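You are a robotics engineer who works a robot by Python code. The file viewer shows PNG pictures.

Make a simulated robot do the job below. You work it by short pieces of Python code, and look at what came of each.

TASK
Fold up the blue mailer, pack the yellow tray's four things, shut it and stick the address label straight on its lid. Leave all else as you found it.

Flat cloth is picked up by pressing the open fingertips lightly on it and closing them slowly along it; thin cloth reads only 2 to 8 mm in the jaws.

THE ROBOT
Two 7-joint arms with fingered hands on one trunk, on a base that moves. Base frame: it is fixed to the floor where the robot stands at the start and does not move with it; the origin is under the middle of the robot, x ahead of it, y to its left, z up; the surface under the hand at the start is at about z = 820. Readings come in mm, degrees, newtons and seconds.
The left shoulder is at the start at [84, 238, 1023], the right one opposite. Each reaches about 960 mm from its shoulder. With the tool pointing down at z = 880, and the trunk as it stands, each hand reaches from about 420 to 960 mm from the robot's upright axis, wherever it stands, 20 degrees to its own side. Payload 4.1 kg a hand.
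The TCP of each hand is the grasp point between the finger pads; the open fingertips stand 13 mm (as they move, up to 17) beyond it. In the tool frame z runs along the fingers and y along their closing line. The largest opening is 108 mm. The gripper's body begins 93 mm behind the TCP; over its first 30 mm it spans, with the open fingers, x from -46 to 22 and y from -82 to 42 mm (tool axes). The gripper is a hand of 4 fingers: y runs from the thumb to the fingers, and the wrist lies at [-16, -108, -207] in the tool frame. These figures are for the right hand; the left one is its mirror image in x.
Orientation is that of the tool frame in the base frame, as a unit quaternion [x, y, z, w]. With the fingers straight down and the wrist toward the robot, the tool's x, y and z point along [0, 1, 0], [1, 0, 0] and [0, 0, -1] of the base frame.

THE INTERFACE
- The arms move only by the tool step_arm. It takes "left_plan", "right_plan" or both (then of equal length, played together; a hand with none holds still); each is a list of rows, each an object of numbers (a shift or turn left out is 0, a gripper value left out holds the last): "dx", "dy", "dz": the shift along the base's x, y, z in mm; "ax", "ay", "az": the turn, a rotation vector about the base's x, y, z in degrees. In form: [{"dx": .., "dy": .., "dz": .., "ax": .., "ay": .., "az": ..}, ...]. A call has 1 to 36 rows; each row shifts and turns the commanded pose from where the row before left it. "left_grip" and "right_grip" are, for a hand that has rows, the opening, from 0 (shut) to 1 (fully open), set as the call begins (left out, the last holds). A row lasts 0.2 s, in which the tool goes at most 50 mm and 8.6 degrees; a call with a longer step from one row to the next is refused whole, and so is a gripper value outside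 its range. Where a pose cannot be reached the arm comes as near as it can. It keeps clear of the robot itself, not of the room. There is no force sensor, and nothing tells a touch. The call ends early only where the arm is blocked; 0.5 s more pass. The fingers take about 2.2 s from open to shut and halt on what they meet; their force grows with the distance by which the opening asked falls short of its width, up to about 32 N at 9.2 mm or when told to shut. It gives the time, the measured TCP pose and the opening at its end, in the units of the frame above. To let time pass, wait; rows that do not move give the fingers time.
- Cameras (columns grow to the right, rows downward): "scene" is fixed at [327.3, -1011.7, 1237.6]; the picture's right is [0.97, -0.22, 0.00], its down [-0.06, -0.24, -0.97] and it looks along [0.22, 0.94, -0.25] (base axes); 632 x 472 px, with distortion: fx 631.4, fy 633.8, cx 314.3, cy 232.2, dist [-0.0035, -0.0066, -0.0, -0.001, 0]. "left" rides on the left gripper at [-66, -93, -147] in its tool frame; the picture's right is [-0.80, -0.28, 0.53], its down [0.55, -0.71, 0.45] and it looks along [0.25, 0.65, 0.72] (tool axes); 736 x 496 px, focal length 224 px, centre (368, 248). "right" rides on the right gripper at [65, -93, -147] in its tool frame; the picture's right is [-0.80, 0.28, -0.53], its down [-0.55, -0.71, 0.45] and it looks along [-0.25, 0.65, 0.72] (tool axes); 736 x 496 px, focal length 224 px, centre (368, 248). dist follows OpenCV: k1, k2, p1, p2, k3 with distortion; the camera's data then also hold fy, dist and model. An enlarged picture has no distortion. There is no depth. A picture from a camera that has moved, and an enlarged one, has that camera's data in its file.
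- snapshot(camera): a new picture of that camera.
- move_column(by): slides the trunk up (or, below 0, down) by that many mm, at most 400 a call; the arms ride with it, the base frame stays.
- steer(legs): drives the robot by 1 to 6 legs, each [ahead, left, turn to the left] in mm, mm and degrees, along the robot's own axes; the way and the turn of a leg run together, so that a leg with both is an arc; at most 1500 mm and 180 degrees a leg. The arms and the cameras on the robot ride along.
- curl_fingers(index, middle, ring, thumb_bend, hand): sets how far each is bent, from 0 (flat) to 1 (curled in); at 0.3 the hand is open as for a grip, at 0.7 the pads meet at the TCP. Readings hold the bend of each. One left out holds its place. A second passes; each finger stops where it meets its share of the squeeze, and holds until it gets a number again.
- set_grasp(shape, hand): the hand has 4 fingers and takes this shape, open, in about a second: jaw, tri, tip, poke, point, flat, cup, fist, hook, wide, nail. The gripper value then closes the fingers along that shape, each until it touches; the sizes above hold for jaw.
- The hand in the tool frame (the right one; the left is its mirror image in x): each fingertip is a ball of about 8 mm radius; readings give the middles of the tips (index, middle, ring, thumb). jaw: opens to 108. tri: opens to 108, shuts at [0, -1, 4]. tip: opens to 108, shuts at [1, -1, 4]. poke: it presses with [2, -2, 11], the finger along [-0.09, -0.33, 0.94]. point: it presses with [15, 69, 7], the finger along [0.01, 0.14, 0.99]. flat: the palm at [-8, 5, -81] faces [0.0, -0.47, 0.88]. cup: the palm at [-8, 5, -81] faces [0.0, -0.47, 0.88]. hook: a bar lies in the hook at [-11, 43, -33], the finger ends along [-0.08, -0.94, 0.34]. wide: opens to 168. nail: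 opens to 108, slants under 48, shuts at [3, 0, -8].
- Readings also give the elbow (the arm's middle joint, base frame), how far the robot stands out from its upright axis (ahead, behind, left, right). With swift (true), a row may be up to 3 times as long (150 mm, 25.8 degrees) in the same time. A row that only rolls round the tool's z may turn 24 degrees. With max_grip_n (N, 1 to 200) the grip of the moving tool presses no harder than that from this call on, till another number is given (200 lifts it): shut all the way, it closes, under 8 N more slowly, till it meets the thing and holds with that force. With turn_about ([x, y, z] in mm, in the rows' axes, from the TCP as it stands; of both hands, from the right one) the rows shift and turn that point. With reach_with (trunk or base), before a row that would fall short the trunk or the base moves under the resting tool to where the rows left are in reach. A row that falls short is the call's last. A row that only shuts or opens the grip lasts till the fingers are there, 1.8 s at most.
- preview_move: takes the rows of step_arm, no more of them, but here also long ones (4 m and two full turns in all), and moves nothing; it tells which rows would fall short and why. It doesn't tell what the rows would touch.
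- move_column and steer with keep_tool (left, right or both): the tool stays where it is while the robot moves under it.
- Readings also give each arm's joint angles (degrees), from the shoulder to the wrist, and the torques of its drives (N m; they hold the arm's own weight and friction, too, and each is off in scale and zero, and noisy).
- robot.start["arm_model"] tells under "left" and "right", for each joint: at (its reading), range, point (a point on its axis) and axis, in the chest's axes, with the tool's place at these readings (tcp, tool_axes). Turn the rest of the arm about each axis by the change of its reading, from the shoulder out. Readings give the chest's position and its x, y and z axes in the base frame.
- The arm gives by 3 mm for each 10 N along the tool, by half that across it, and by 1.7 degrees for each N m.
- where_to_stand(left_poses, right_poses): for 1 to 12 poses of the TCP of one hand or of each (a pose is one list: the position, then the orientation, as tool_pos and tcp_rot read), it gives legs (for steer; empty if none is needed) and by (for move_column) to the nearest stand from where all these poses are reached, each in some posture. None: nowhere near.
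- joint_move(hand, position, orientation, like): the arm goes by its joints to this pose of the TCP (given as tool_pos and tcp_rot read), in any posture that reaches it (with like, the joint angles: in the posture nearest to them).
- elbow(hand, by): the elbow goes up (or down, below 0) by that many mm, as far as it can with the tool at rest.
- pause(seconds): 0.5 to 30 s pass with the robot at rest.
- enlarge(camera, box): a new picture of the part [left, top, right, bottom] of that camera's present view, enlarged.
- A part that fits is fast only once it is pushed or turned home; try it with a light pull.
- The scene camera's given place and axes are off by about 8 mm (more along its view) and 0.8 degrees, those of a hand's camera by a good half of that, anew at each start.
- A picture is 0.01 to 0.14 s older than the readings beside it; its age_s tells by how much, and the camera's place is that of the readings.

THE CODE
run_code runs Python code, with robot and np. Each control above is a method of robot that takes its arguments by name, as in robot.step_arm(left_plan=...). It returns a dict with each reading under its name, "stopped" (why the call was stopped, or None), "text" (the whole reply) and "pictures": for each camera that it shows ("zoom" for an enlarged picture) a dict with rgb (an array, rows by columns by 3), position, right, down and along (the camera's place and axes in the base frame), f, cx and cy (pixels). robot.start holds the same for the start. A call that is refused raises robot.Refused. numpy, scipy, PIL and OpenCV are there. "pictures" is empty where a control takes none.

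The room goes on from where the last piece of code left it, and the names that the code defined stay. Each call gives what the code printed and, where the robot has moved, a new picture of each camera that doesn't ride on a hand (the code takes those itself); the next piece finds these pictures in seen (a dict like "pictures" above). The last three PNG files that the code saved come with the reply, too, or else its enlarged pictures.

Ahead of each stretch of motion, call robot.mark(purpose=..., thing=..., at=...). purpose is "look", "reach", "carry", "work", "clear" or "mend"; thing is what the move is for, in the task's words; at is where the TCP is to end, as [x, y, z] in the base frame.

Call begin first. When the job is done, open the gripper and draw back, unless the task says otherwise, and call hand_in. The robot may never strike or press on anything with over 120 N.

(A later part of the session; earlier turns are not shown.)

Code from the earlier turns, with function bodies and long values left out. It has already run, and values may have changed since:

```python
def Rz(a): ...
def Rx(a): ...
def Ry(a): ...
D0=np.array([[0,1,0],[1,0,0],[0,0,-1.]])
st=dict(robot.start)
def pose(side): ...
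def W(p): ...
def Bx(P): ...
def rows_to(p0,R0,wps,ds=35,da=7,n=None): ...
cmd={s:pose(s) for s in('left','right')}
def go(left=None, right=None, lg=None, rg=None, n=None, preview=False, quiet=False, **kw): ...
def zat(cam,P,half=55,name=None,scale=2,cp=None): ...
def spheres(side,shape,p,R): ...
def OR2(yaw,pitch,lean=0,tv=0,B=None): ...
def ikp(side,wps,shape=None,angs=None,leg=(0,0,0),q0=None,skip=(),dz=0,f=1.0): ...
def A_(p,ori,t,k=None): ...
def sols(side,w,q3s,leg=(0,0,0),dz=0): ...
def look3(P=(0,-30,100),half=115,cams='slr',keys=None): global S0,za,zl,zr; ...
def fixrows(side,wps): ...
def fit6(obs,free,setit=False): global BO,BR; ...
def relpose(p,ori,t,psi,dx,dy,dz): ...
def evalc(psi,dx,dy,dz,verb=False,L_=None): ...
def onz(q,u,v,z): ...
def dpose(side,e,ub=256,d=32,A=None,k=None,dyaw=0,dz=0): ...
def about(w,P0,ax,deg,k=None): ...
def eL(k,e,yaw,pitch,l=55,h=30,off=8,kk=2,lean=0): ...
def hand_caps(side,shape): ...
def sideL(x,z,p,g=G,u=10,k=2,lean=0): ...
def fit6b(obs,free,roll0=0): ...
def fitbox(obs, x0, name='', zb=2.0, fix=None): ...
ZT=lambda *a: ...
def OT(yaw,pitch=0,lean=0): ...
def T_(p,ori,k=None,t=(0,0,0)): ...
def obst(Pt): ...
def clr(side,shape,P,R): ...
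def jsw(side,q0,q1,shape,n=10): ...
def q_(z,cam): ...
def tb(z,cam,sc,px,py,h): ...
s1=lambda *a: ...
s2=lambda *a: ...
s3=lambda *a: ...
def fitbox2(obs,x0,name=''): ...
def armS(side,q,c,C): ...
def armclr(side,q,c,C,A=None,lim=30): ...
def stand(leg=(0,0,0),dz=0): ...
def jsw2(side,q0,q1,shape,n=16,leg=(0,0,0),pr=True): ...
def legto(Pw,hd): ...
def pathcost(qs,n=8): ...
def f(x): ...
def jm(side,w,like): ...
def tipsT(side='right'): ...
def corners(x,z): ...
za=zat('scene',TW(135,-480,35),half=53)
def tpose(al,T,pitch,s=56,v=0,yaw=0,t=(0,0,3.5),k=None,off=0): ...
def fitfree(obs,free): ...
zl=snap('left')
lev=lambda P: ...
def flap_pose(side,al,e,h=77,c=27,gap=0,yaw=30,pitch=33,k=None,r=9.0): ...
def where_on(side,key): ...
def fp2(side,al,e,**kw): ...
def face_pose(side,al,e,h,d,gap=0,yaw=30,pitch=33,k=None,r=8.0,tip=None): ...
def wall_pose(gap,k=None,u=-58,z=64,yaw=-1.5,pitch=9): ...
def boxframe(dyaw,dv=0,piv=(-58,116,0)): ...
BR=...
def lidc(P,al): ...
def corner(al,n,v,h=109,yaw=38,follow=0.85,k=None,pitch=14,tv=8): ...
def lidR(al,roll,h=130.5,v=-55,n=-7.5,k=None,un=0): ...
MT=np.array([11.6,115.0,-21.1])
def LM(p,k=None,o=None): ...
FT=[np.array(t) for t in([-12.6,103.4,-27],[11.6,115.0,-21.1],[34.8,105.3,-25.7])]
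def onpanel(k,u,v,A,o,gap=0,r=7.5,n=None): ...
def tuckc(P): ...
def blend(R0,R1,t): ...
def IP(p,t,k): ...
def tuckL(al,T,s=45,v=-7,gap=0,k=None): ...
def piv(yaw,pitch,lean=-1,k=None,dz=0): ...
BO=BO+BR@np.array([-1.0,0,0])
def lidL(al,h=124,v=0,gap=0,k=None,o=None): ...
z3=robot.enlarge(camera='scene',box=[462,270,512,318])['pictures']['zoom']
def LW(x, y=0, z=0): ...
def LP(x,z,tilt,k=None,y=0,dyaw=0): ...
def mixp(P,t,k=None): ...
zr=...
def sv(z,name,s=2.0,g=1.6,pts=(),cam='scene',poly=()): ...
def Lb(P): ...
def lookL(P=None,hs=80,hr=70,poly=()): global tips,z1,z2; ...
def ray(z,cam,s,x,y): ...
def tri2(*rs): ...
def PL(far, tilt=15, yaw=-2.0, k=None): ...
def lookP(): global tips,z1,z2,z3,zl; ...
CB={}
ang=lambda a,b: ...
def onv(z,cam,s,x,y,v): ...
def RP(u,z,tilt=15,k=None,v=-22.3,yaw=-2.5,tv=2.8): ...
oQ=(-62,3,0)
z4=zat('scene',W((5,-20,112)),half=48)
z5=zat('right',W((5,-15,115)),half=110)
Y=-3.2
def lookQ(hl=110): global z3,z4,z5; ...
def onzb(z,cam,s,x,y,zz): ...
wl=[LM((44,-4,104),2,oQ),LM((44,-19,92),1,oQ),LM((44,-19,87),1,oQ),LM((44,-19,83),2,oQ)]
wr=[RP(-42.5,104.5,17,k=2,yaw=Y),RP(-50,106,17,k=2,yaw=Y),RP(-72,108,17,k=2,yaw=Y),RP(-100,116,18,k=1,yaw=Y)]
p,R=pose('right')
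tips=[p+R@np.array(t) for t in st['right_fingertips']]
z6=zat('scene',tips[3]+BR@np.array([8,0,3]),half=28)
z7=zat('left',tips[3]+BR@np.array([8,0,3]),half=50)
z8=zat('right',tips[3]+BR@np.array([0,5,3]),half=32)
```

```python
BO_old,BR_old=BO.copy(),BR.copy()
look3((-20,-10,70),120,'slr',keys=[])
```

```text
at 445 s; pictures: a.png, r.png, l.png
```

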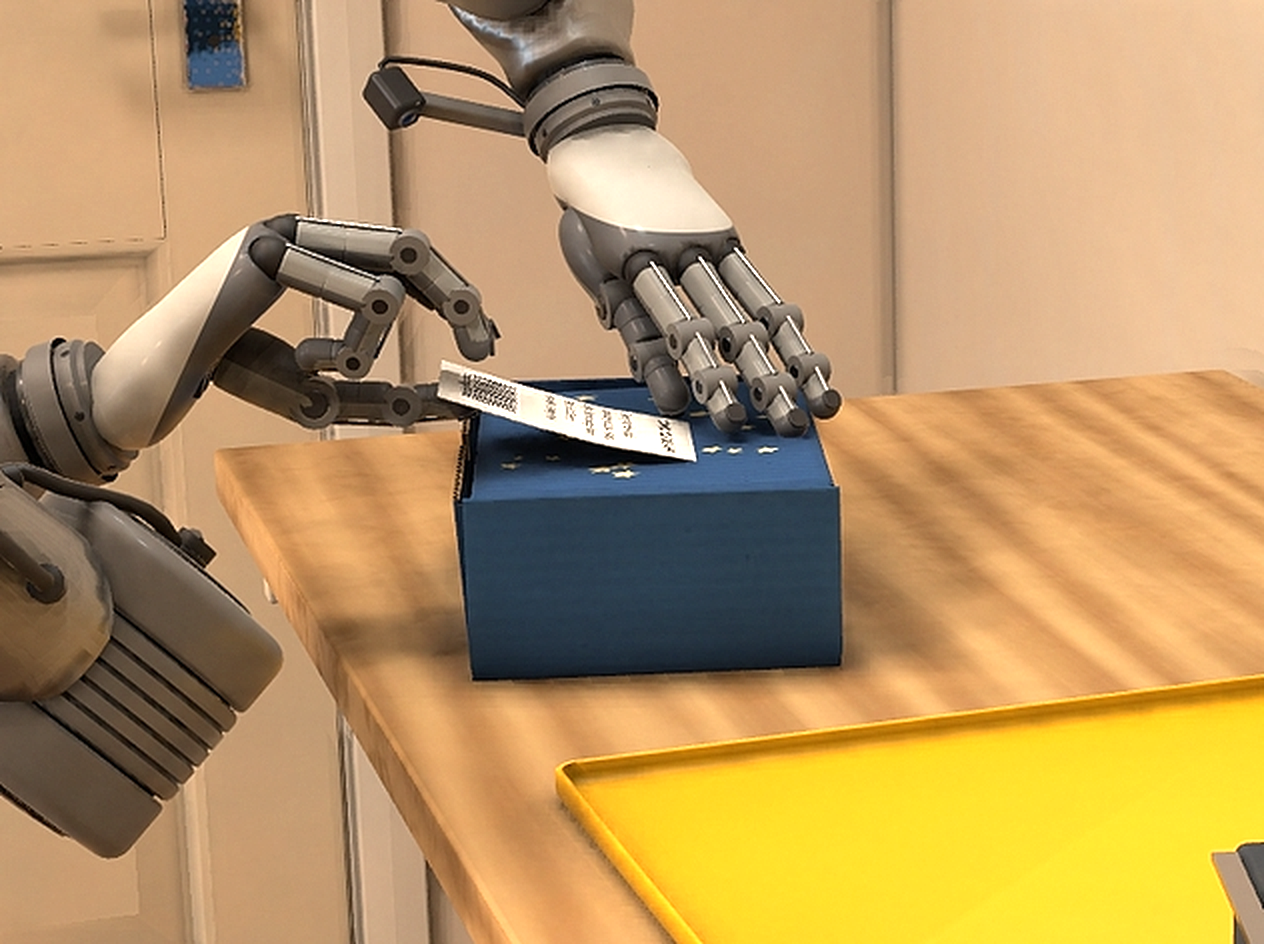

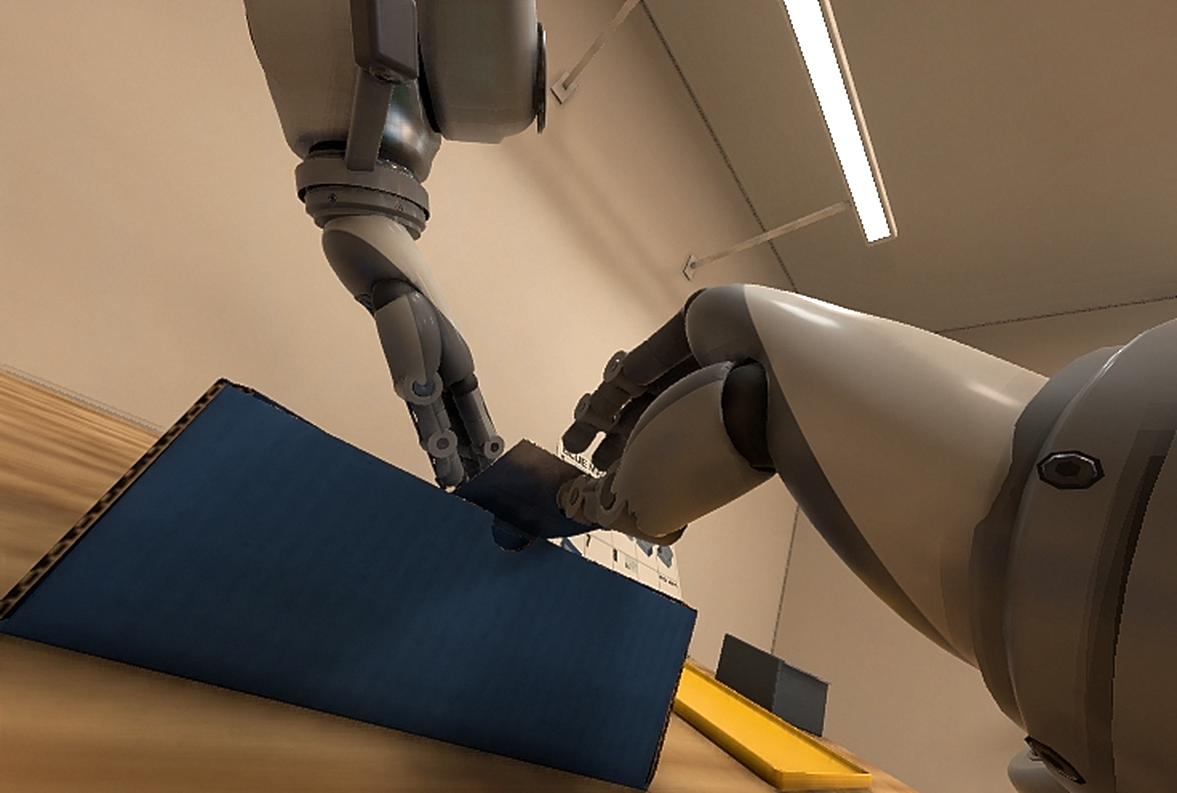

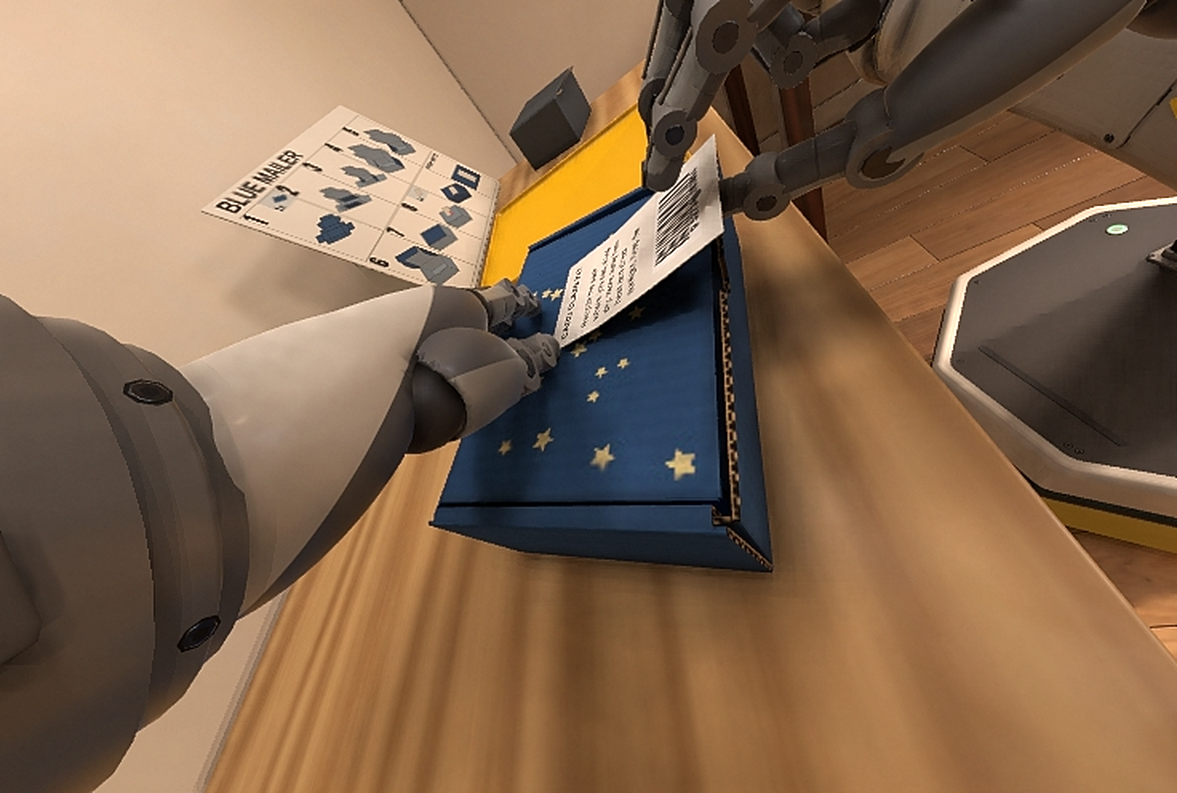

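```python
obs=[(za,'scene',2.0,473,680,'base',-77.5,-116.5,0),(za,'scene',2.0,842,664,'base',77.5,-116.5,0),(za,'scene',2.0,840,486,'SR',77.5,-193,0),
(za,'scene',2.0,463,501,'SR',-77.5,-193,0),(za,'scene',2.0,454,503,'F',-153,-113,0),
(zr,'right',1.6,648,790,'base',-77.5,-116,0),(zr,'right',1.6,697,611,'F',-153,-113,0),(zr,'right',1.6,221,378,'F',-153,113,0),
(zl,'left',1.6,773,572,'base',-77.5,116.5,0),(zl,'left',1.6,521,553,'base',77.5,116.5,0),(zl,'left',1.6,428,525,'SL',77.5,193,0),(zl,'left',1.6,726,526,'SL',-77.5,193,0),(zl,'left',1.6,740,521,'F',-153,113,0),(zl,'left',1.6,529,247,'SR',77.5,-193,0)]
CW={k:W(v) for k,v in CB.items()}
fit6(obs,['F'],setit=True)
CB={k:Bx(v) for k,v in CW.items()};print({k:v.round(1).tolist() for k,v in CB.items()},ang('NL','FL'),ang('NR','FR'))
for n,rs in dict(starA=[ray(z3,'left',1.6,848,413)],starE=[ray(z4,'scene',2,845,523)],starD=[ray(z4,'scene',2,252,560)],starC=[ray(zl,'left',1.6,681,463)]).items():
    o,d=rs[0];zz=dict(starA=75.9,starE=78.5,starD=75.1,starC=75.3)[n];print(n,Bx(o+d*(820.5+zz-o[2])/d[2]).round(1))
p,R=pose('right');TT=np.array([-0.1,-17.1,4.1]);print(Bx(p+R@TT),Bx(cmd['right'][0]+cmd['right'][1]@TT))
print([Bx(pose('left')[0]+pose('left')[1]@np.array(t)).round(1).tolist() for t in st['left_fingertips']])
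TG=[W((u,v,z_)) for u,v,z_ in((-55.8,18,76),(-55.8,-58,76),(57.8,-58,79),(57.8,18,79))]
for tilt in(30,40):
    w=A_((-40,-20,90),(-3,90-tilt,0),TT)
    print(tilt,[s for s in sols('right',w,[-90,-80,-70,-60,-50,-40]) if s[0][4]<0])
```

```text
shift [-20.2  -0.6   0.3] roll,pitch,dz [ 0.2 -0.3  1.2] {'F': 86.8} res [0.9 0.7 0.6 0.6 1.1 1.1 1.4 2.2 0.7 1.  0.8 1.8 0.2 1. ]
{'NL': [-90.6, 17.6, 110.4], 'FL': [18.6, 18.1, 78.3], 'FR': [19.4, -57.2, 78.3], 'NR': [-89.0, -57.7, 109.3]} 0.2180577055152251 0.22143090165790283
starA [-37.    4.5  75.9]
starE [ 50.8 -42.2  78.5]
starD [-60.5 -42.4  75.1]
starC [-62.   90.8  75.3]
[-80.40904556 -20.04453131  98.78805004] [-81.25631128 -20.49936435  97.48979132]
[[36.4, -19.5, 89.8], [63.8, -19.2, 85.1], [79.7, 1.4, 89.7], [12.2, 24.2, 89.8]]
30 [([60, 4, -90, 83, -31, -122, 102], -7, [-245, -357, 149]), ([52, 1, -80, 80, -45, -115, 93], 0, [-278, -362, 105]), ([43, -2, -70, 78, -58, -106, 87], 9, [-318, -359, 69]), ([35, -7, -60, 77, -71, -96, 82], 16, [-364, -349, 40]), ([27, -13, -50, 76, -83, -85, 80], 10, [-415, -330, 22]), ([19, -20, -40, 76, -96, -74, 80], 3, [-468, -304, 16])]
40 [([56, 3, -80, 86, -31, -118, 95], -3, [-258, -363, 128]), ([47, -1, -70, 84, -45, -110, 86], 5, [-299, -358, 85]), ([38, -6, -60, 82, -58, -101, 79], 14, [-347, -345, 52]), ([30, -13, -50, 80, -71, -90, 74], 10, [-402, -323, 31]), ([22, -21, -40, 79, -84, -78, 71], 2, [-459, -293, 25])]
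at 445 s; pictures: none, as the robot has not moved
```

```python
Y=-3.5
def RT(u,z,tilt,k=None,v=-20.5,tv=2.8):   # commanded thumb-tip place
    R=OR2(Y,90-tilt,0,tv);w=(W((u,v,z))-R@TT,R);return w if k is None else w+(k,)
wl=[LM((63,-15,100),1,oQ),LM((56,-8,116),1,oQ),LM((46,-4,120),3,oQ)]
wr=[RT(-81.2,97.5,18,1),RT(-79,97.5,21,1),RT(-72,97.3,25,1),RT(-65,97,28,1),RT(-61,96.7,30,1)]
r=go(left=wl,right=wr,preview=True)
if r['text'].startswith('every row'):
    robot.mark(purpose='mend',thing='address label',at=wr[-1][0].round().tolist())
    go(left=wl,right=wr)
    lookQ()
```

```text
every row is in reach
left fingertips at the last pose, as now bent (base frame): [[463.0, 455.0, 945.0], [491.0, 454.0, 940.0], [508.0, 473.0, 945.0], [442.0, 500.0, 946.0]]
right fingertips at the last pose, as now bent (base frame): [[399.0, 451.0, 944.0], [397.0, 432.0, 944.0], [330.0, 422.0, 958.0], [384.0, 445.0, 919.0]]
  >> left joints allow a turn about the tool's z of: [140.0, -190.0]
  >> right joints allow a turn about the tool's z of: [20.0, -290.0]
left box [-18.7  89.6  93. ] err [-1.  -1.4  0.1] [-0.  -0.1 -0.2] w 103.8 q [72, 57, -68, 91, 115, -57, -45]
   tips [[17.2, -6.2, 125.1], [44.4, -5.0, 120.4], [60.4, 14.7, 125.1], [-7.1, 37.3, 125.6]]
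right box [-56.5 -21.1 115.5] err [-0.5  0.4  2. ] [0.1 0.2 0.2] w 10.9 q [46, -2, -75, 82, -55, -113, 89]
   tips [[-45.8, -12.5, 123.9], [-47.1, -32.0, 124.0], [-114.0, -46.0, 137.9], [-61.2, -20.2, 100.1]]
at 446 s; pictures: scene, a.png, r.png, l.png
```

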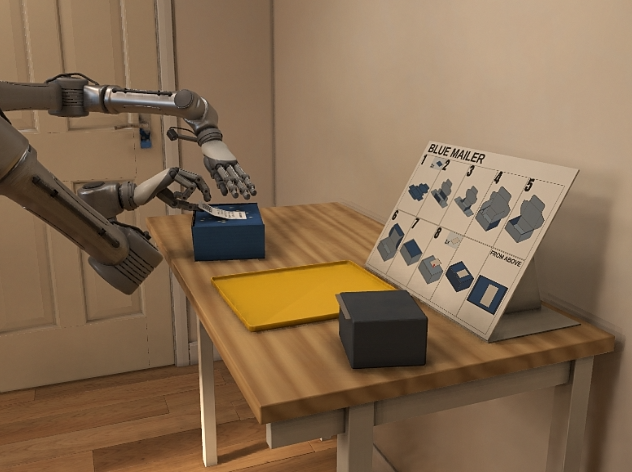

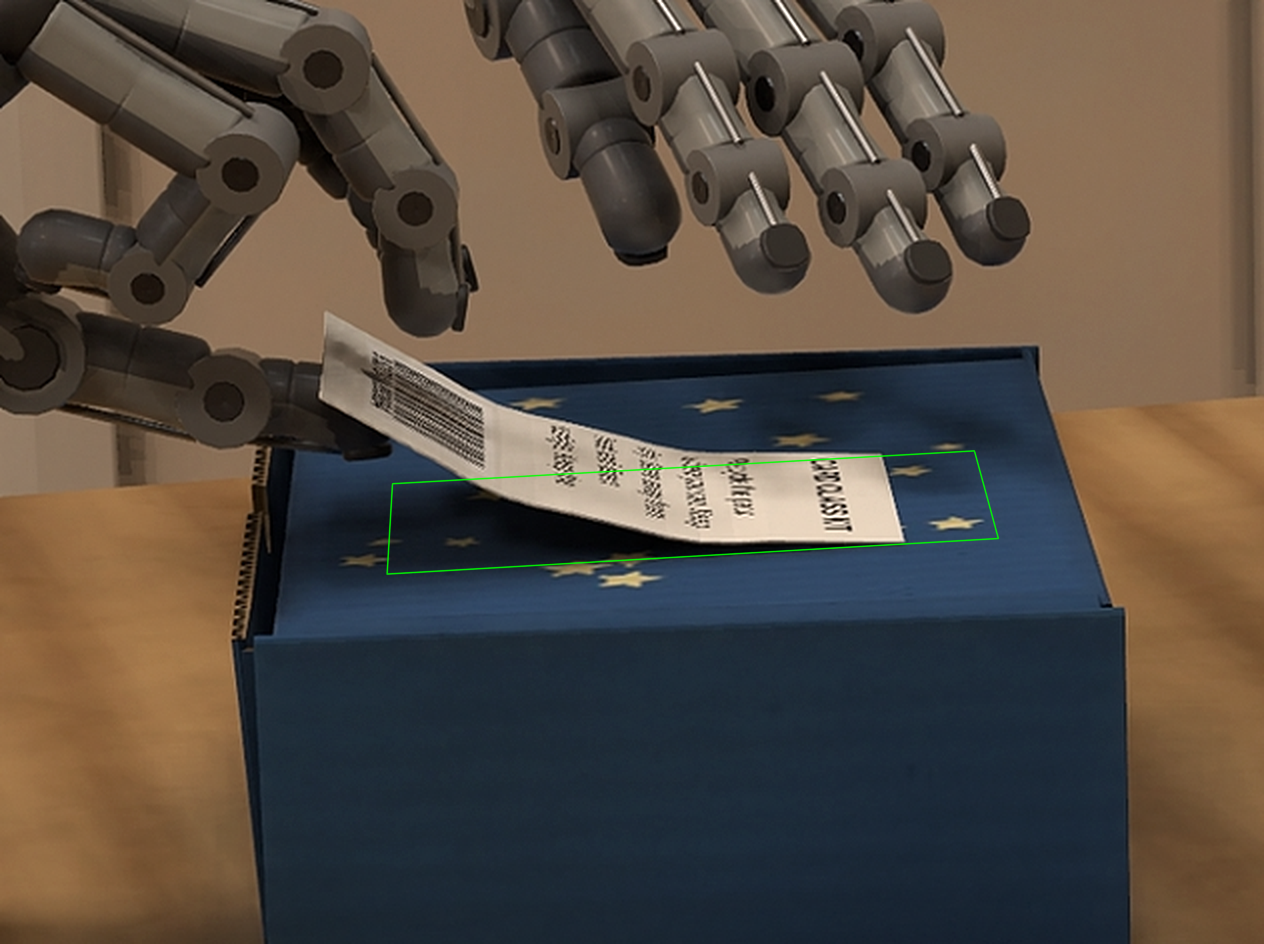

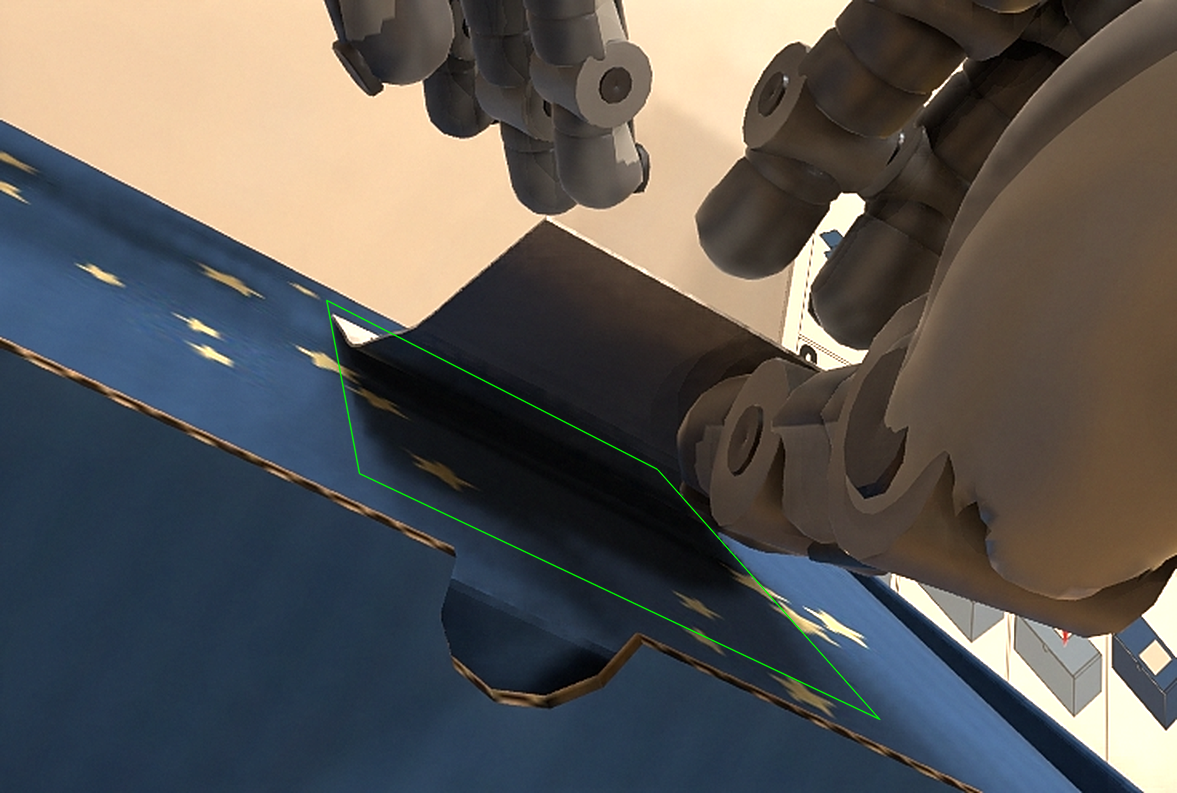

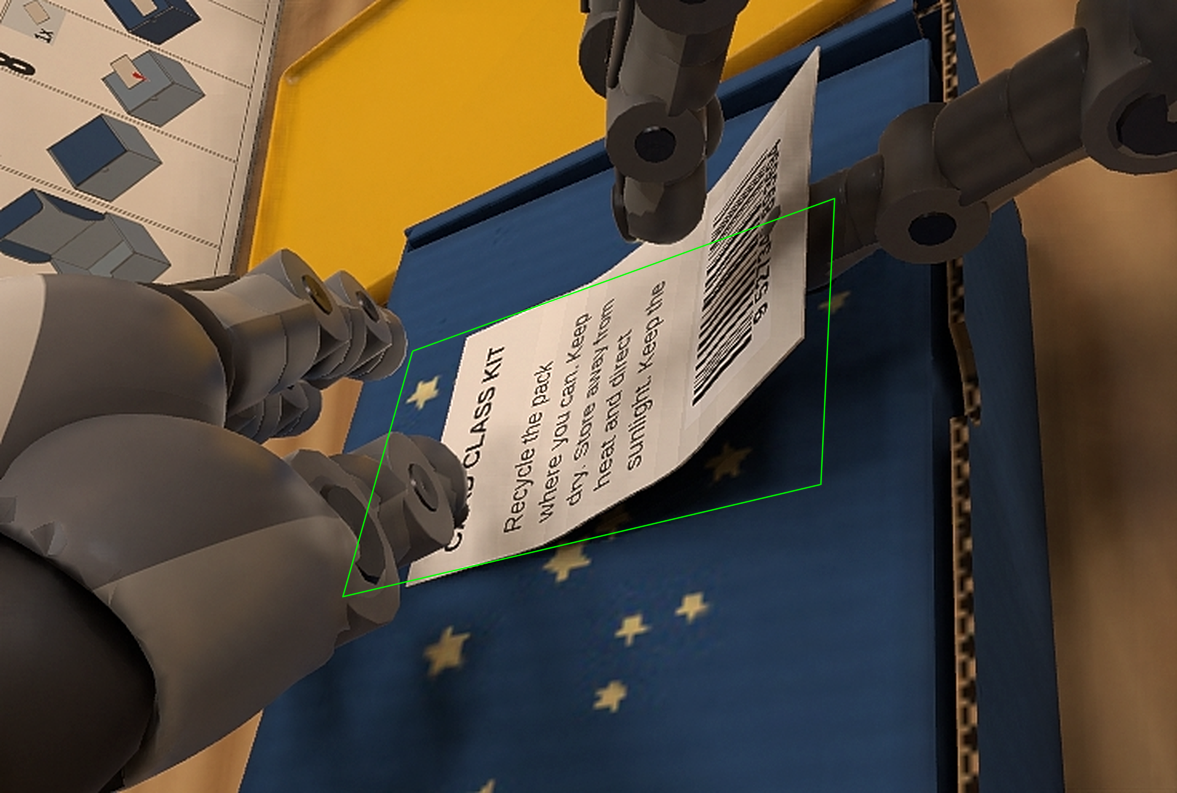

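```python
for n,rs in dict(NL=[ray(z5,'right',1.6,547,217),ray(z4,'scene',2,325,312),ray(z3,'left',1.6,803,339)],NR=[ray(z4,'scene',2,321,398),ray(z3,'left',1.6,819,47)],FR=[ray(z3,'left',1.6,465,337),ray(z4,'scene',2,904,541)],FL=[ray(z3,'left',1.6,406,586),ray(z4,'scene',2,880,454),ray(z5,'right',1.6,333,315)]).items():
    P,e=tri2(*rs);CB[n]=Bx(P);print(n,CB[n].round(1),round(e,1))
print('left edge',ang('NL','FL'),'right',ang('NR','FR'),'far',ang('FR','FL')-90,'near',ang('NR','NL')-90)
for xy in((321,398),(410,449),(495,500),(600,523),(700,542),(800,542),(904,541)): print(onv(z4,'scene',2,*xy,-57.5).round(1))
p,R=pose('right');print(Bx(p+R@TT),Bx(cmd['right'][0]+cmd['right'][1]@TT))
```

```text
NL [-67.1  17.4 110.6] 1.1
NR [-66.4 -56.6 109.5] 0.0
FR [ 40.3 -56.   78.5] 0.1
FL [39.3 18.4 78.7] 0.8
left edge 0.5201057452362052 right 0.3252051554333736 far 0.7685118778505569 near 0.5972010054893957
[-66.3 -57.5 109.7]
[-50.5 -57.5  99.5]
[-35.3 -57.5  89.3]
[-16.1 -57.5  84.3]
[  2.3 -57.5  80. ]
[ 20.9 -57.5  79.4]
[ 40.3 -57.5  78.9]
[-61.53165769 -20.0976871   98.68898122] [-61.  -20.5  96.7]
at 446 s; pictures: none, as the robot has not moved
```

```python
Y=-3.9
wr=[RT(-52,96.2,32,1,v=-20.6,tv=2.6),RT(-43.5,95,35,1,v=-20.8,tv=2.4),RT(-41,92.2,37.5,1,v=-20.8,tv=2.2),RT(-41.8,89.3,38,1,v=-20.8,tv=2.2)]
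r=robot.preview_move(right_plan=[x if x else {'dx':0} for x in rows_to(*cmd['right'],wr)]);print(r['text'][:60])
if r['text'].startswith('every row'):
    robot.mark(purpose='mend',thing='address label',at=wr[-1][0].round().tolist())
    go(right=wr)
    lookQ()
```

```text
every row is in reach
right fingertips at the last pose, as 
  >> right joints allow a turn about the tool's z of: [20.0, -330.0]
right box [-34.4 -21.8 106.8] err [ 0.1 -0.   1.5] [-0.1 -0.1 -0.3] w 13.1 q [46, -2, -70, 83, -49, -111, 87]
   tips [[-22.6, -13.3, 113.7], [-24.0, -32.8, 114.0], [-88.6, -46.0, 136.8], [-41.2, -19.9, 95.7]]
at 447 s; pictures: scene, a.png, r.png, l.png
```

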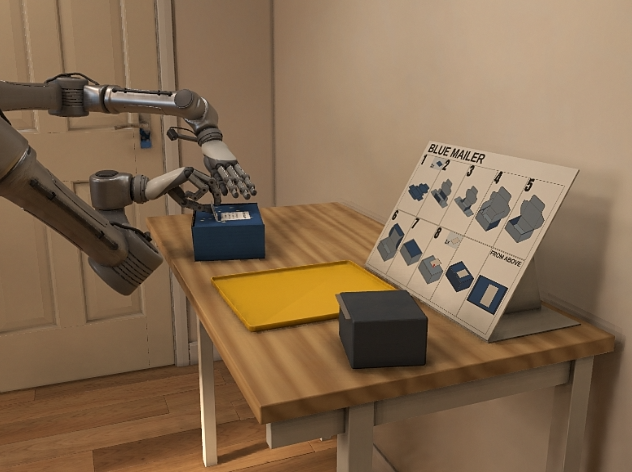

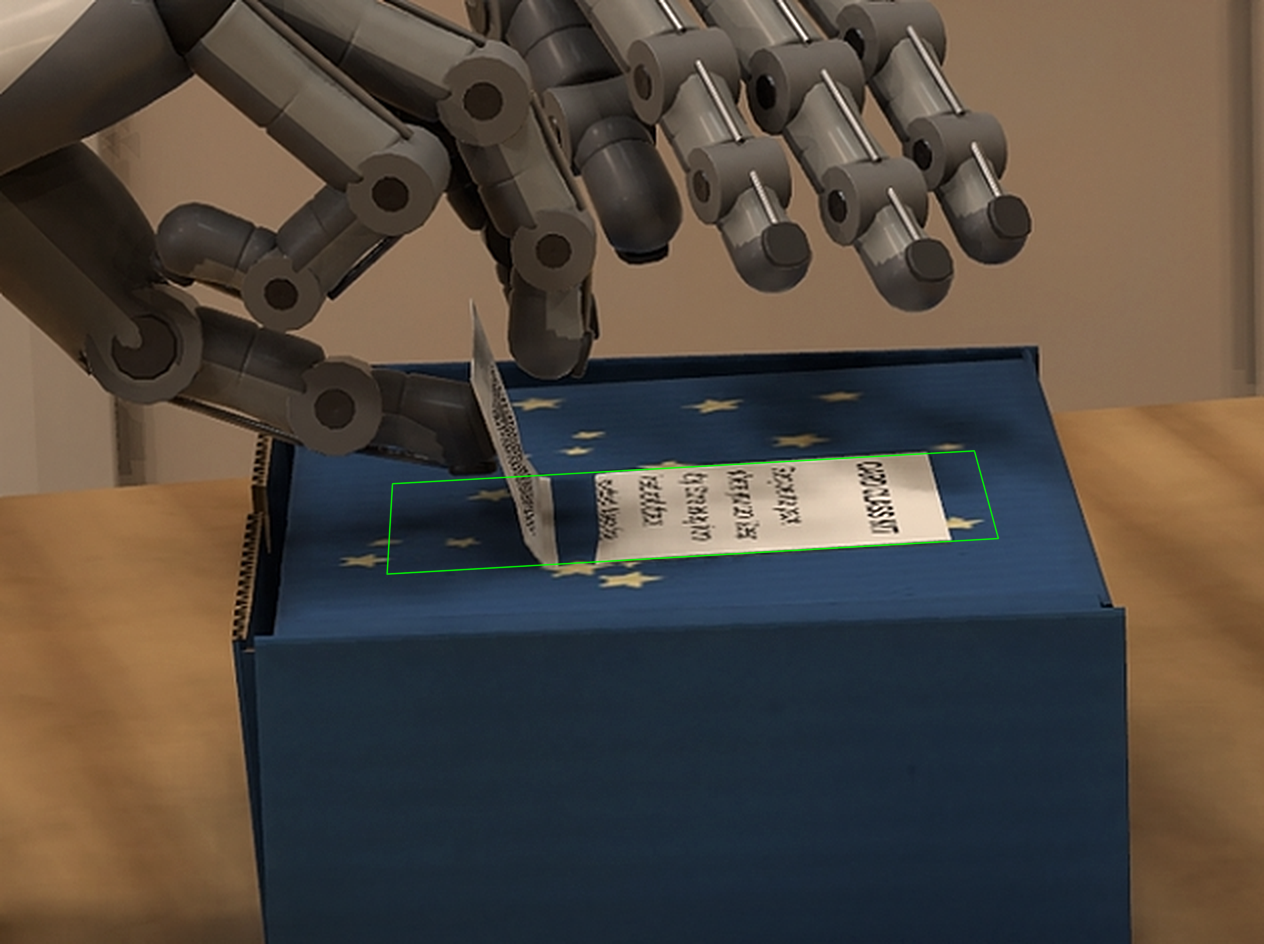

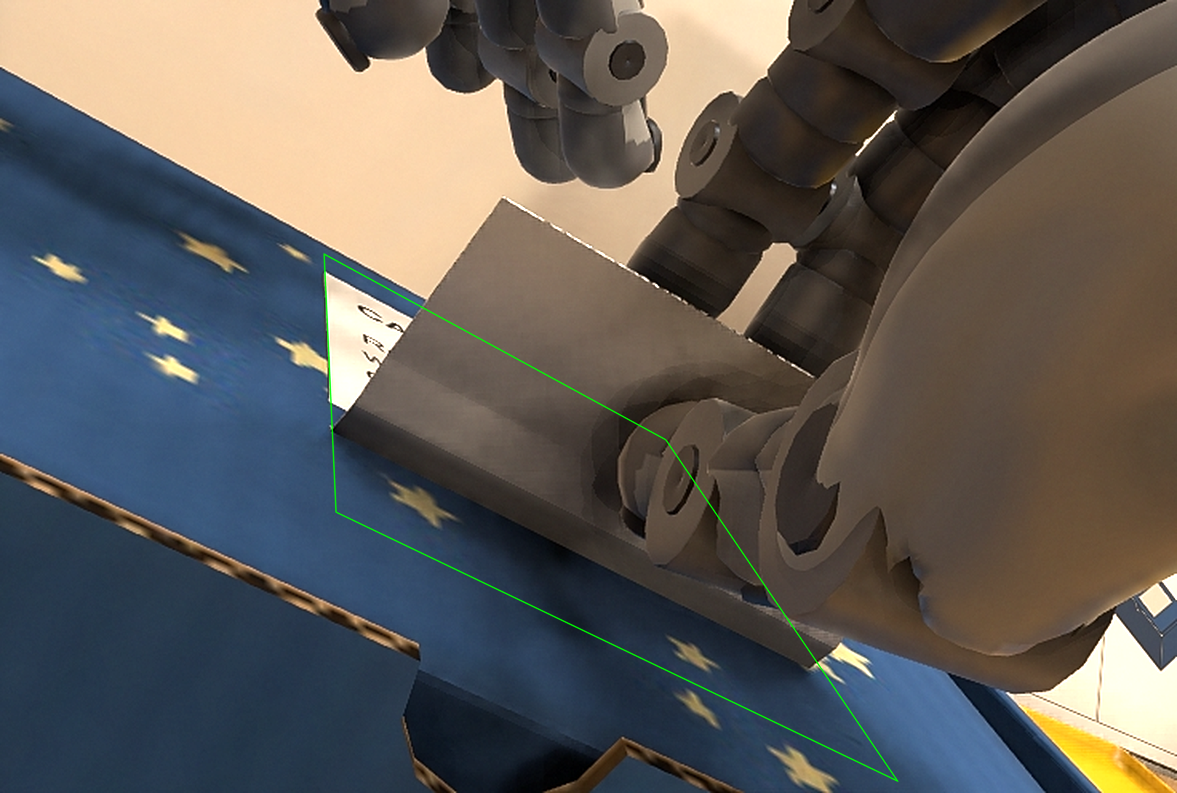

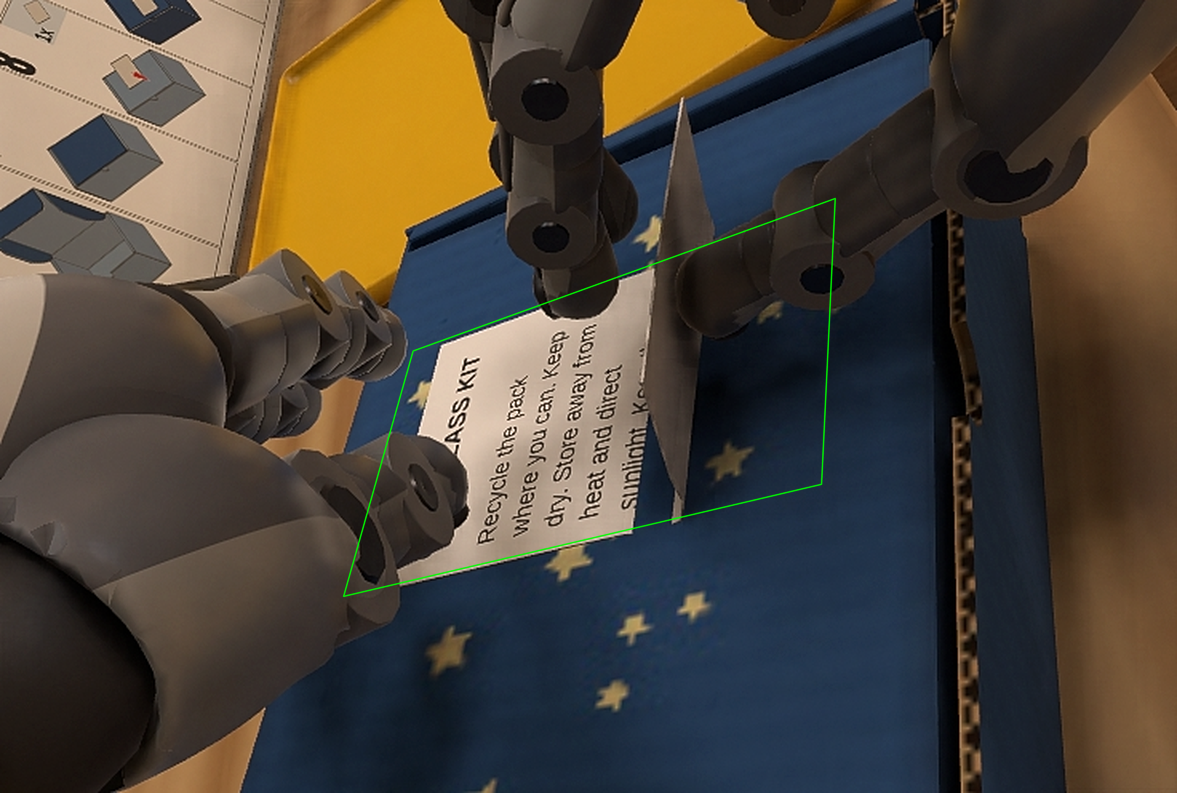

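```python
for n,rs in dict(NL=[ray(z5,'right',1.6,503,198),ray(z4,'scene',2,472,300),ray(z3,'left',1.6,644,383)],NR=[ray(z4,'scene',2,471,380),ray(z3,'left',1.6,682,98)],FR=[ray(z3,'left',1.6,440,346),ray(z4,'scene',2,949,540)],FL=[ray(z4,'scene',2,926,452),ray(z5,'right',1.6,325,272)],HL=[ray(z3,'left',1.6,632,533),ray(z4,'scene',2,596,475)]).items():
    P,e=tri2(*rs);CB[n]=Bx(P);print(n,CB[n].round(1),round(e,1))
print('left edge',ang('HL','FL'),'far',ang('FR','FL')-90,'near',ang('NR','NL')-90, onzb(z3,'left',1.6,402,585,78.5),onzb(z3,'left',1.6,632,533,77))
print(st['right_fingertips'],st['right_torques'] if 'right_torques' in st else [k for k in st if 'torq' in k])
TLf=np.array([-14.2,52.8,-29.8])
lidz=lambda u:76.9+0.029*u
def lo(yaw,pitch,roll): return BR@Rz(yaw)@Rx(roll)@Ry(-pitch)@D0
for yaw in(-72,):
  for pitch in(-6,-2,2):
    for roll in(10,13,16):
        R=lo(yaw,pitch,roll);P=np.array([BR.T@R@(t-MT) for t in FT+[TLf]]);print(yaw,pitch,roll,[(round(a[0]),round(a[1]),round(a[2]-0.029*a[0],1)) for a in P])
```

```text
NL [-39.1  17.4 111.4] 0.8
NR [-38.9 -56.4 112. ] 0.0
FR [ 48.7 -56.3  78.5] 0.1
FL [48.3 17.5 78.5] 0.6
HL [-16.5  18.4  76.2] 0.3
left edge -0.767246218006977 far 0.32552845000219577 near 0.2054296452194535 [40.3 18.8 78.5] [-17.4  19.2  77. ]
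[[9.6, 12.0, 4.7], [-9.9, 12.8, 4.1], [-27.0, -7.8, -60.3], [1.0, -13.0, 1.4]] ['left_joint torques', 'right_joint torques']
-72 -6 10 [(-27, 3, np.float64(3.6)), (0, 0, np.float64(0.0)), (18, 15, np.float64(9.0)), (-46, 49, np.float64(11.8))]
-72 -6 13 [(-27, 3, np.float64(2.2)), (0, 0, np.float64(0.0)), (17, 15, np.float64(10.2)), (-46, 49, np.float64(10.3))]
-72 -6 16 [(-27, 3, np.float64(0.9)), (0, 0, np.float64(0.0)), (17, 15, np.float64(11.3)), (-46, 49, np.float64(8.8))]
-72 -2 10 [(-27, 3, np.float64(2.8)), (0, 0, np.float64(0.0)), (18, 16, np.float64(8.4)), (-45, 50, np.float64(7.5))]
-72 -2 13 [(-27, 3, np.float64(1.5)), (0, 0, np.float64(0.0)), (17, 16, np.float64(9.5)), (-45, 50, np.float64(6.1))]
-72 -2 16 [(-27, 3, np.float64(0.2)), (0, 0, np.float64(0.0)), (17, 16, np.float64(10.6)), (-46, 50, np.float64(4.7))]
-72 2 10 [(-27, 4, np.float64(2.0)), (0, 0, np.float64(0.0)), (18, 16, np.float64(7.7)), (-45, 51, np.float64(3.2))]
-72 2 13 [(-27, 4, np.float64(0.7)), (0, 0, np.float64(0.0)), (18, 16, np.float64(8.9)), (-45, 51, np.float64(1.8))]
-72 2 16 [(-27, 4, np.float64(-0.6)), (0, 0, np.float64(0.0)), (17, 16, np.float64(10.0)), (-45, 51, np.float64(0.5))]
at 447 s; pictures: none, as the robot has not moved
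```

```python
RQ=lo(-72,-5,17)
def LQ(p,k=None,R=None):
    R=RQ if R is None else R;w=(W(p)-R@MT,R);return w if k is None else w+(k,)
wl=fixrows('left',[LQ((34,-14,104),2),LQ((28,-19,90),2),LQ((28,-19,84),1),LQ((28,-19,78),2)])
# distance between the two hands along the way
def hd(wl_,wr_,shl='flat',shr=0.1):
    A=spheres('left',shl,wl_[0],wl_[1]);B_=spheres('right',shr,wr_[0],wr_[1])
    return min((round(float(np.linalg.norm(a[0]-b[0])-a[1]-b[1])),a[2],b[2]) for a in A for b in B_)
print([hd(w,cmd['right']) for w in wl]);q=ikp('left',wl[-1:])
r=robot.preview_move(left_plan=[x if x else {'dx':0} for x in rows_to(*cmd['left'],wl)]);print(r['text'][:60])
```

```text
[(8, 'index', 'index'), (2, 'index', 'index'), (3, 'index', 'index'), (6, 'index', 'index')]
[-15  89  64] [ 59  55 -57 102  87 -58 -46] e 0.0 mg 42 elbT [-390.  283.  275.] 
every row is in reach
left fingertips at the last pose, as n
at 447 s; pictures: scene
```

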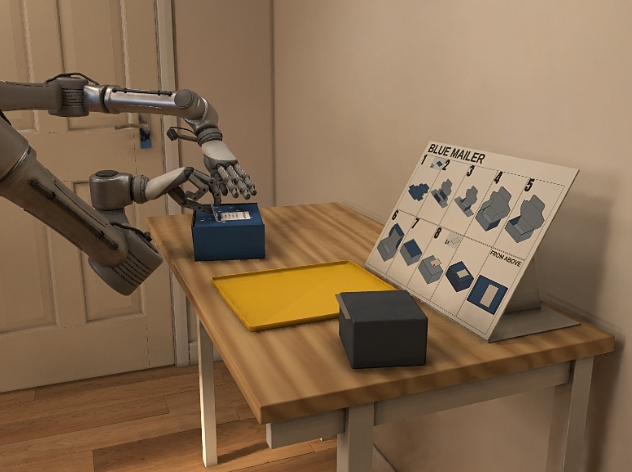

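```python
wl=fixrows('left',[LQ((40,-13,105),2),LQ((33,-19,90),2),LQ((32,-19,84),1),LQ((32,-19,78),3)])
d=[hd(w,cmd['right']) for w in wl];print(d)
if min(x[0] for x in d)>=5:
    robot.mark(purpose='work',thing='address label',at=wl[-1][0].round().tolist())
    go(left=wl)
    lookQ()
```

```text
[(14, 'index', 'index'), (5, 'index', 'index'), (6, 'index', 'index'), (7, 'index', 'index')]
  >> left joints allow a turn about the tool's z of: [160.0, -70.0]
left box [-10.5  87.6  67. ] err [ 0.9 -1.6  2.9] [-1.  -0.4 -0.1] w 0.1 q [71, 59, -74, 102, 96, -46, -47]
   tips [[6.1, -19.2, 83.5], [32.4, -20.0, 84.8], [49.1, -4.6, 95.8], [-13.4, 28.6, 87.8]]
at 450 s; pictures: scene, a.png, r.png, l.png
```

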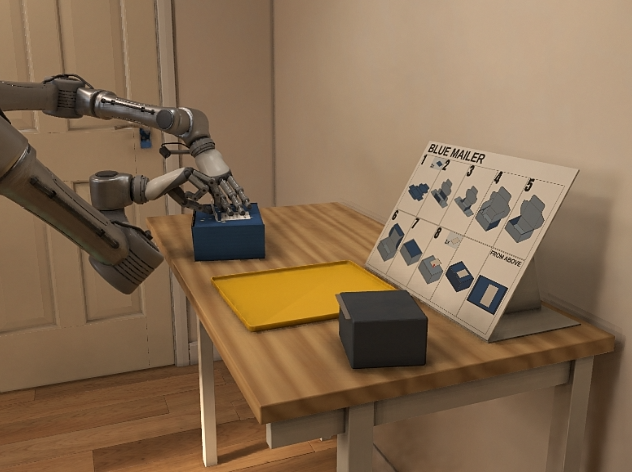

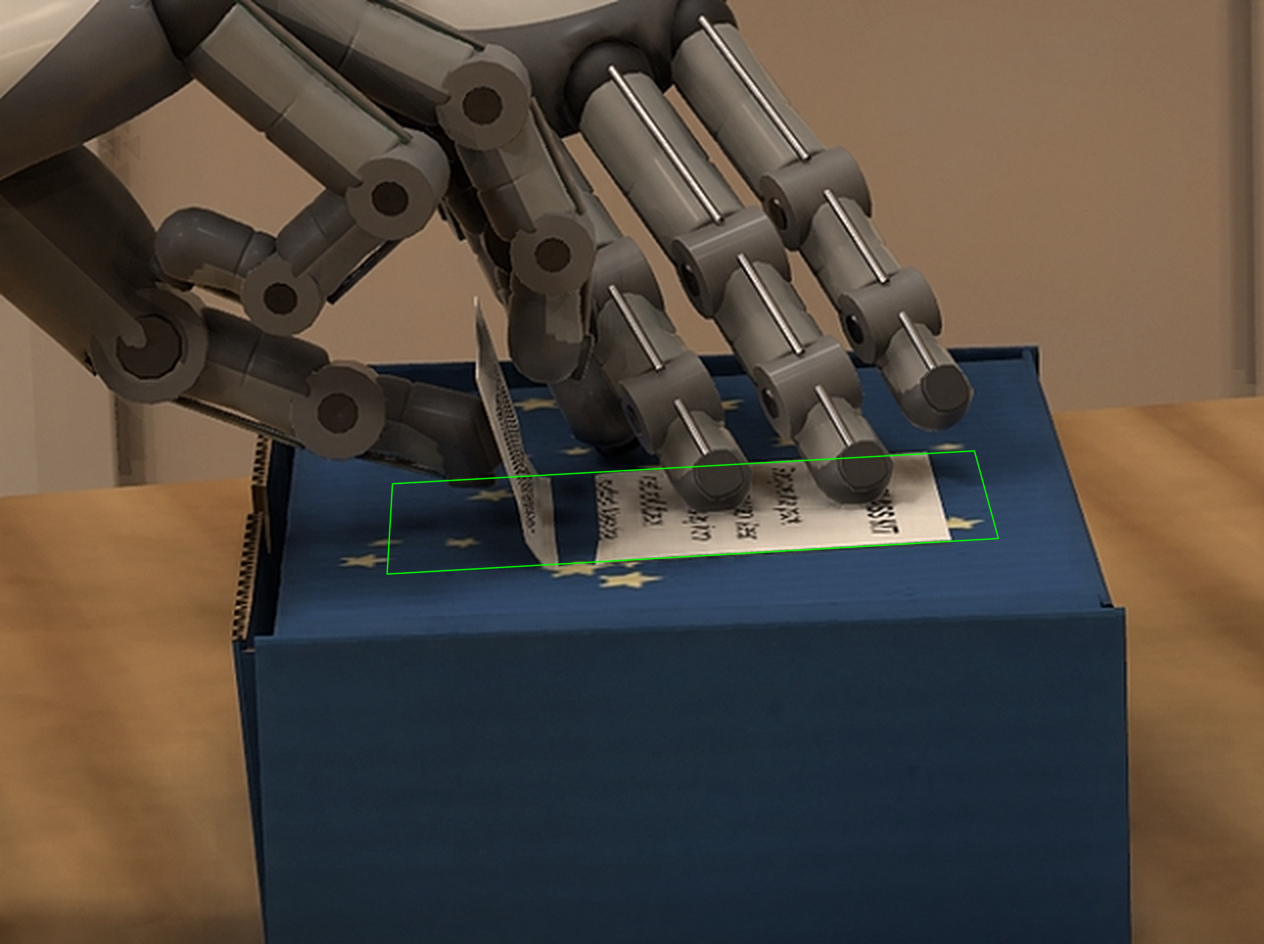

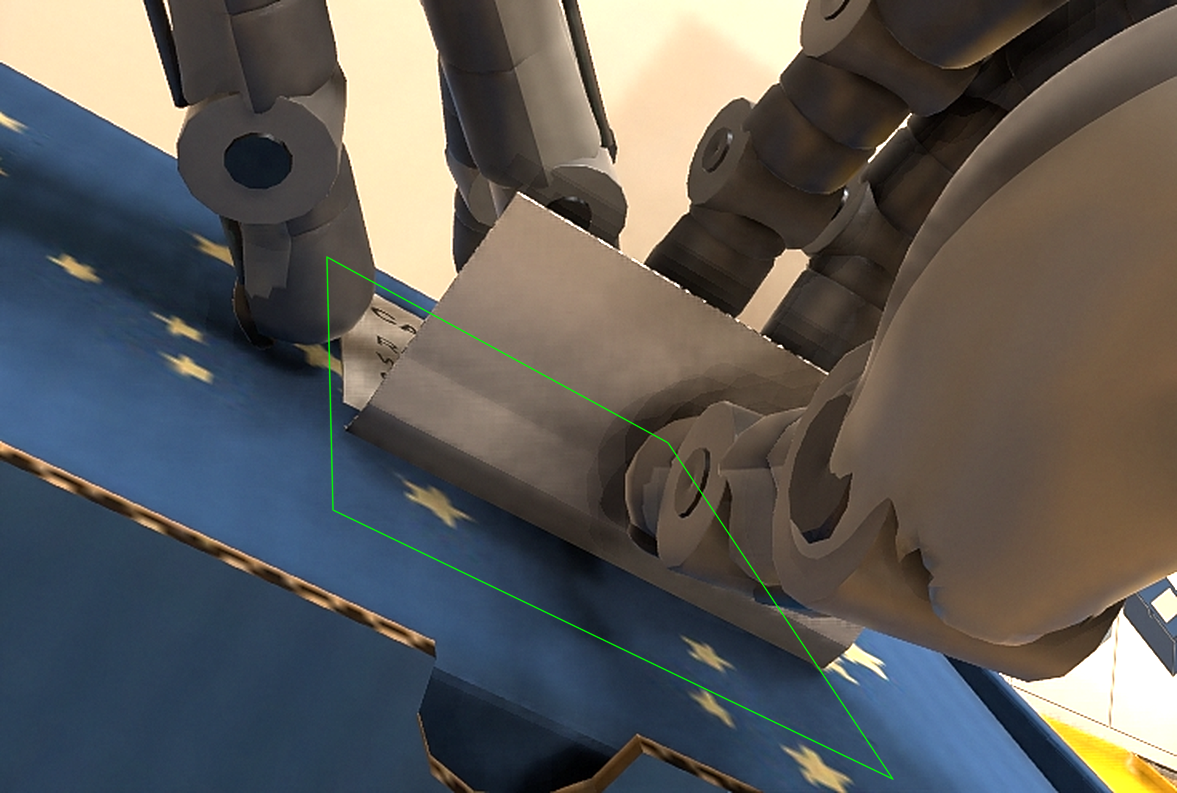

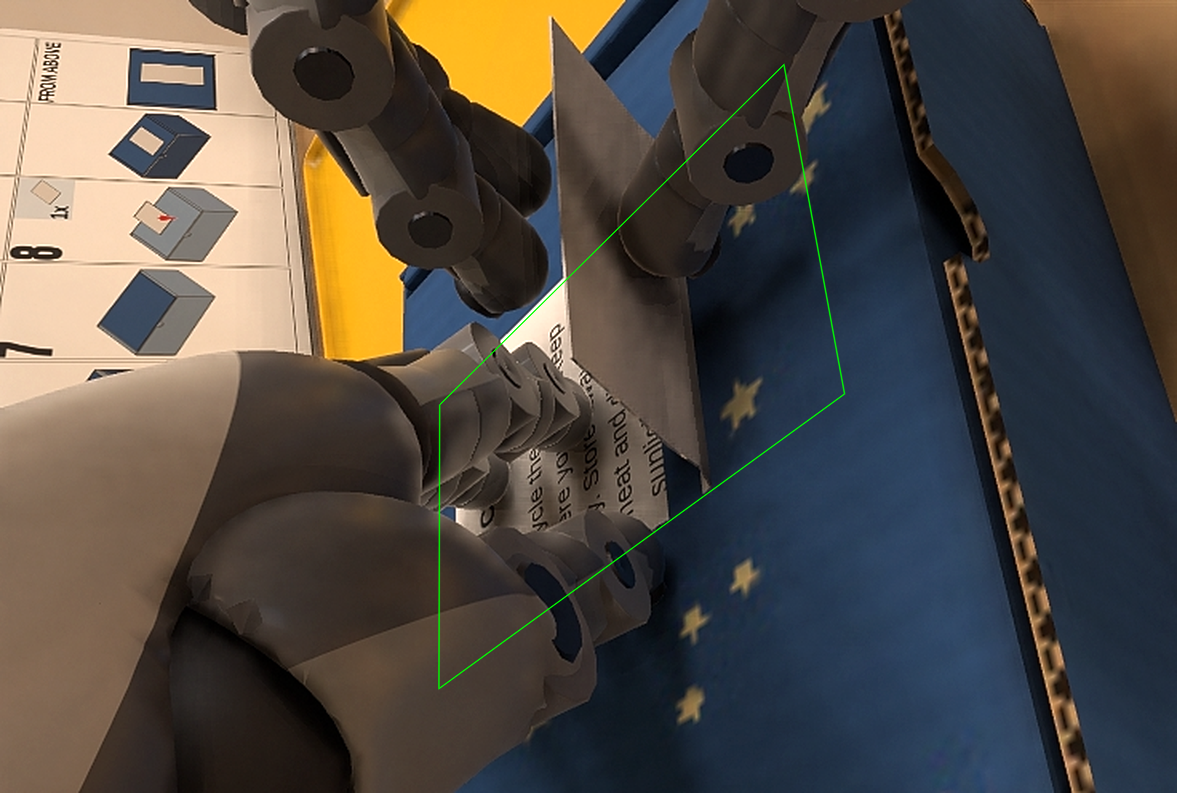

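```python
wr=[RT(-46,90,38,1,v=-20.8,tv=2.2),RT(-52,90.5,38,1,v=-20.8,tv=2.2),RT(-58,91,38,1,v=-20.8,tv=2.2)]
robot.mark(purpose='clear',thing='address label',at=wr[-1][0].round().tolist())
go(right=wr)
lookQ()
```

```text
>> right joints allow a turn about the tool's z of: [20.0, -190.0]
right box [-50.5 -22.8 109.2] err [ 0.3 -0.9  2.2] [-0.  -0.1 -0.2] w 10.5 q [47, -2, -72, 84, -48, -114, 88]
   tips [[-38.7, -14.2, 116.1], [-40.1, -33.7, 116.4], [-104.6, -47.1, 139.2], [-56.9, -22.3, 95.7]]
at 451 s; pictures: scene, a.png, r.png, l.png
```

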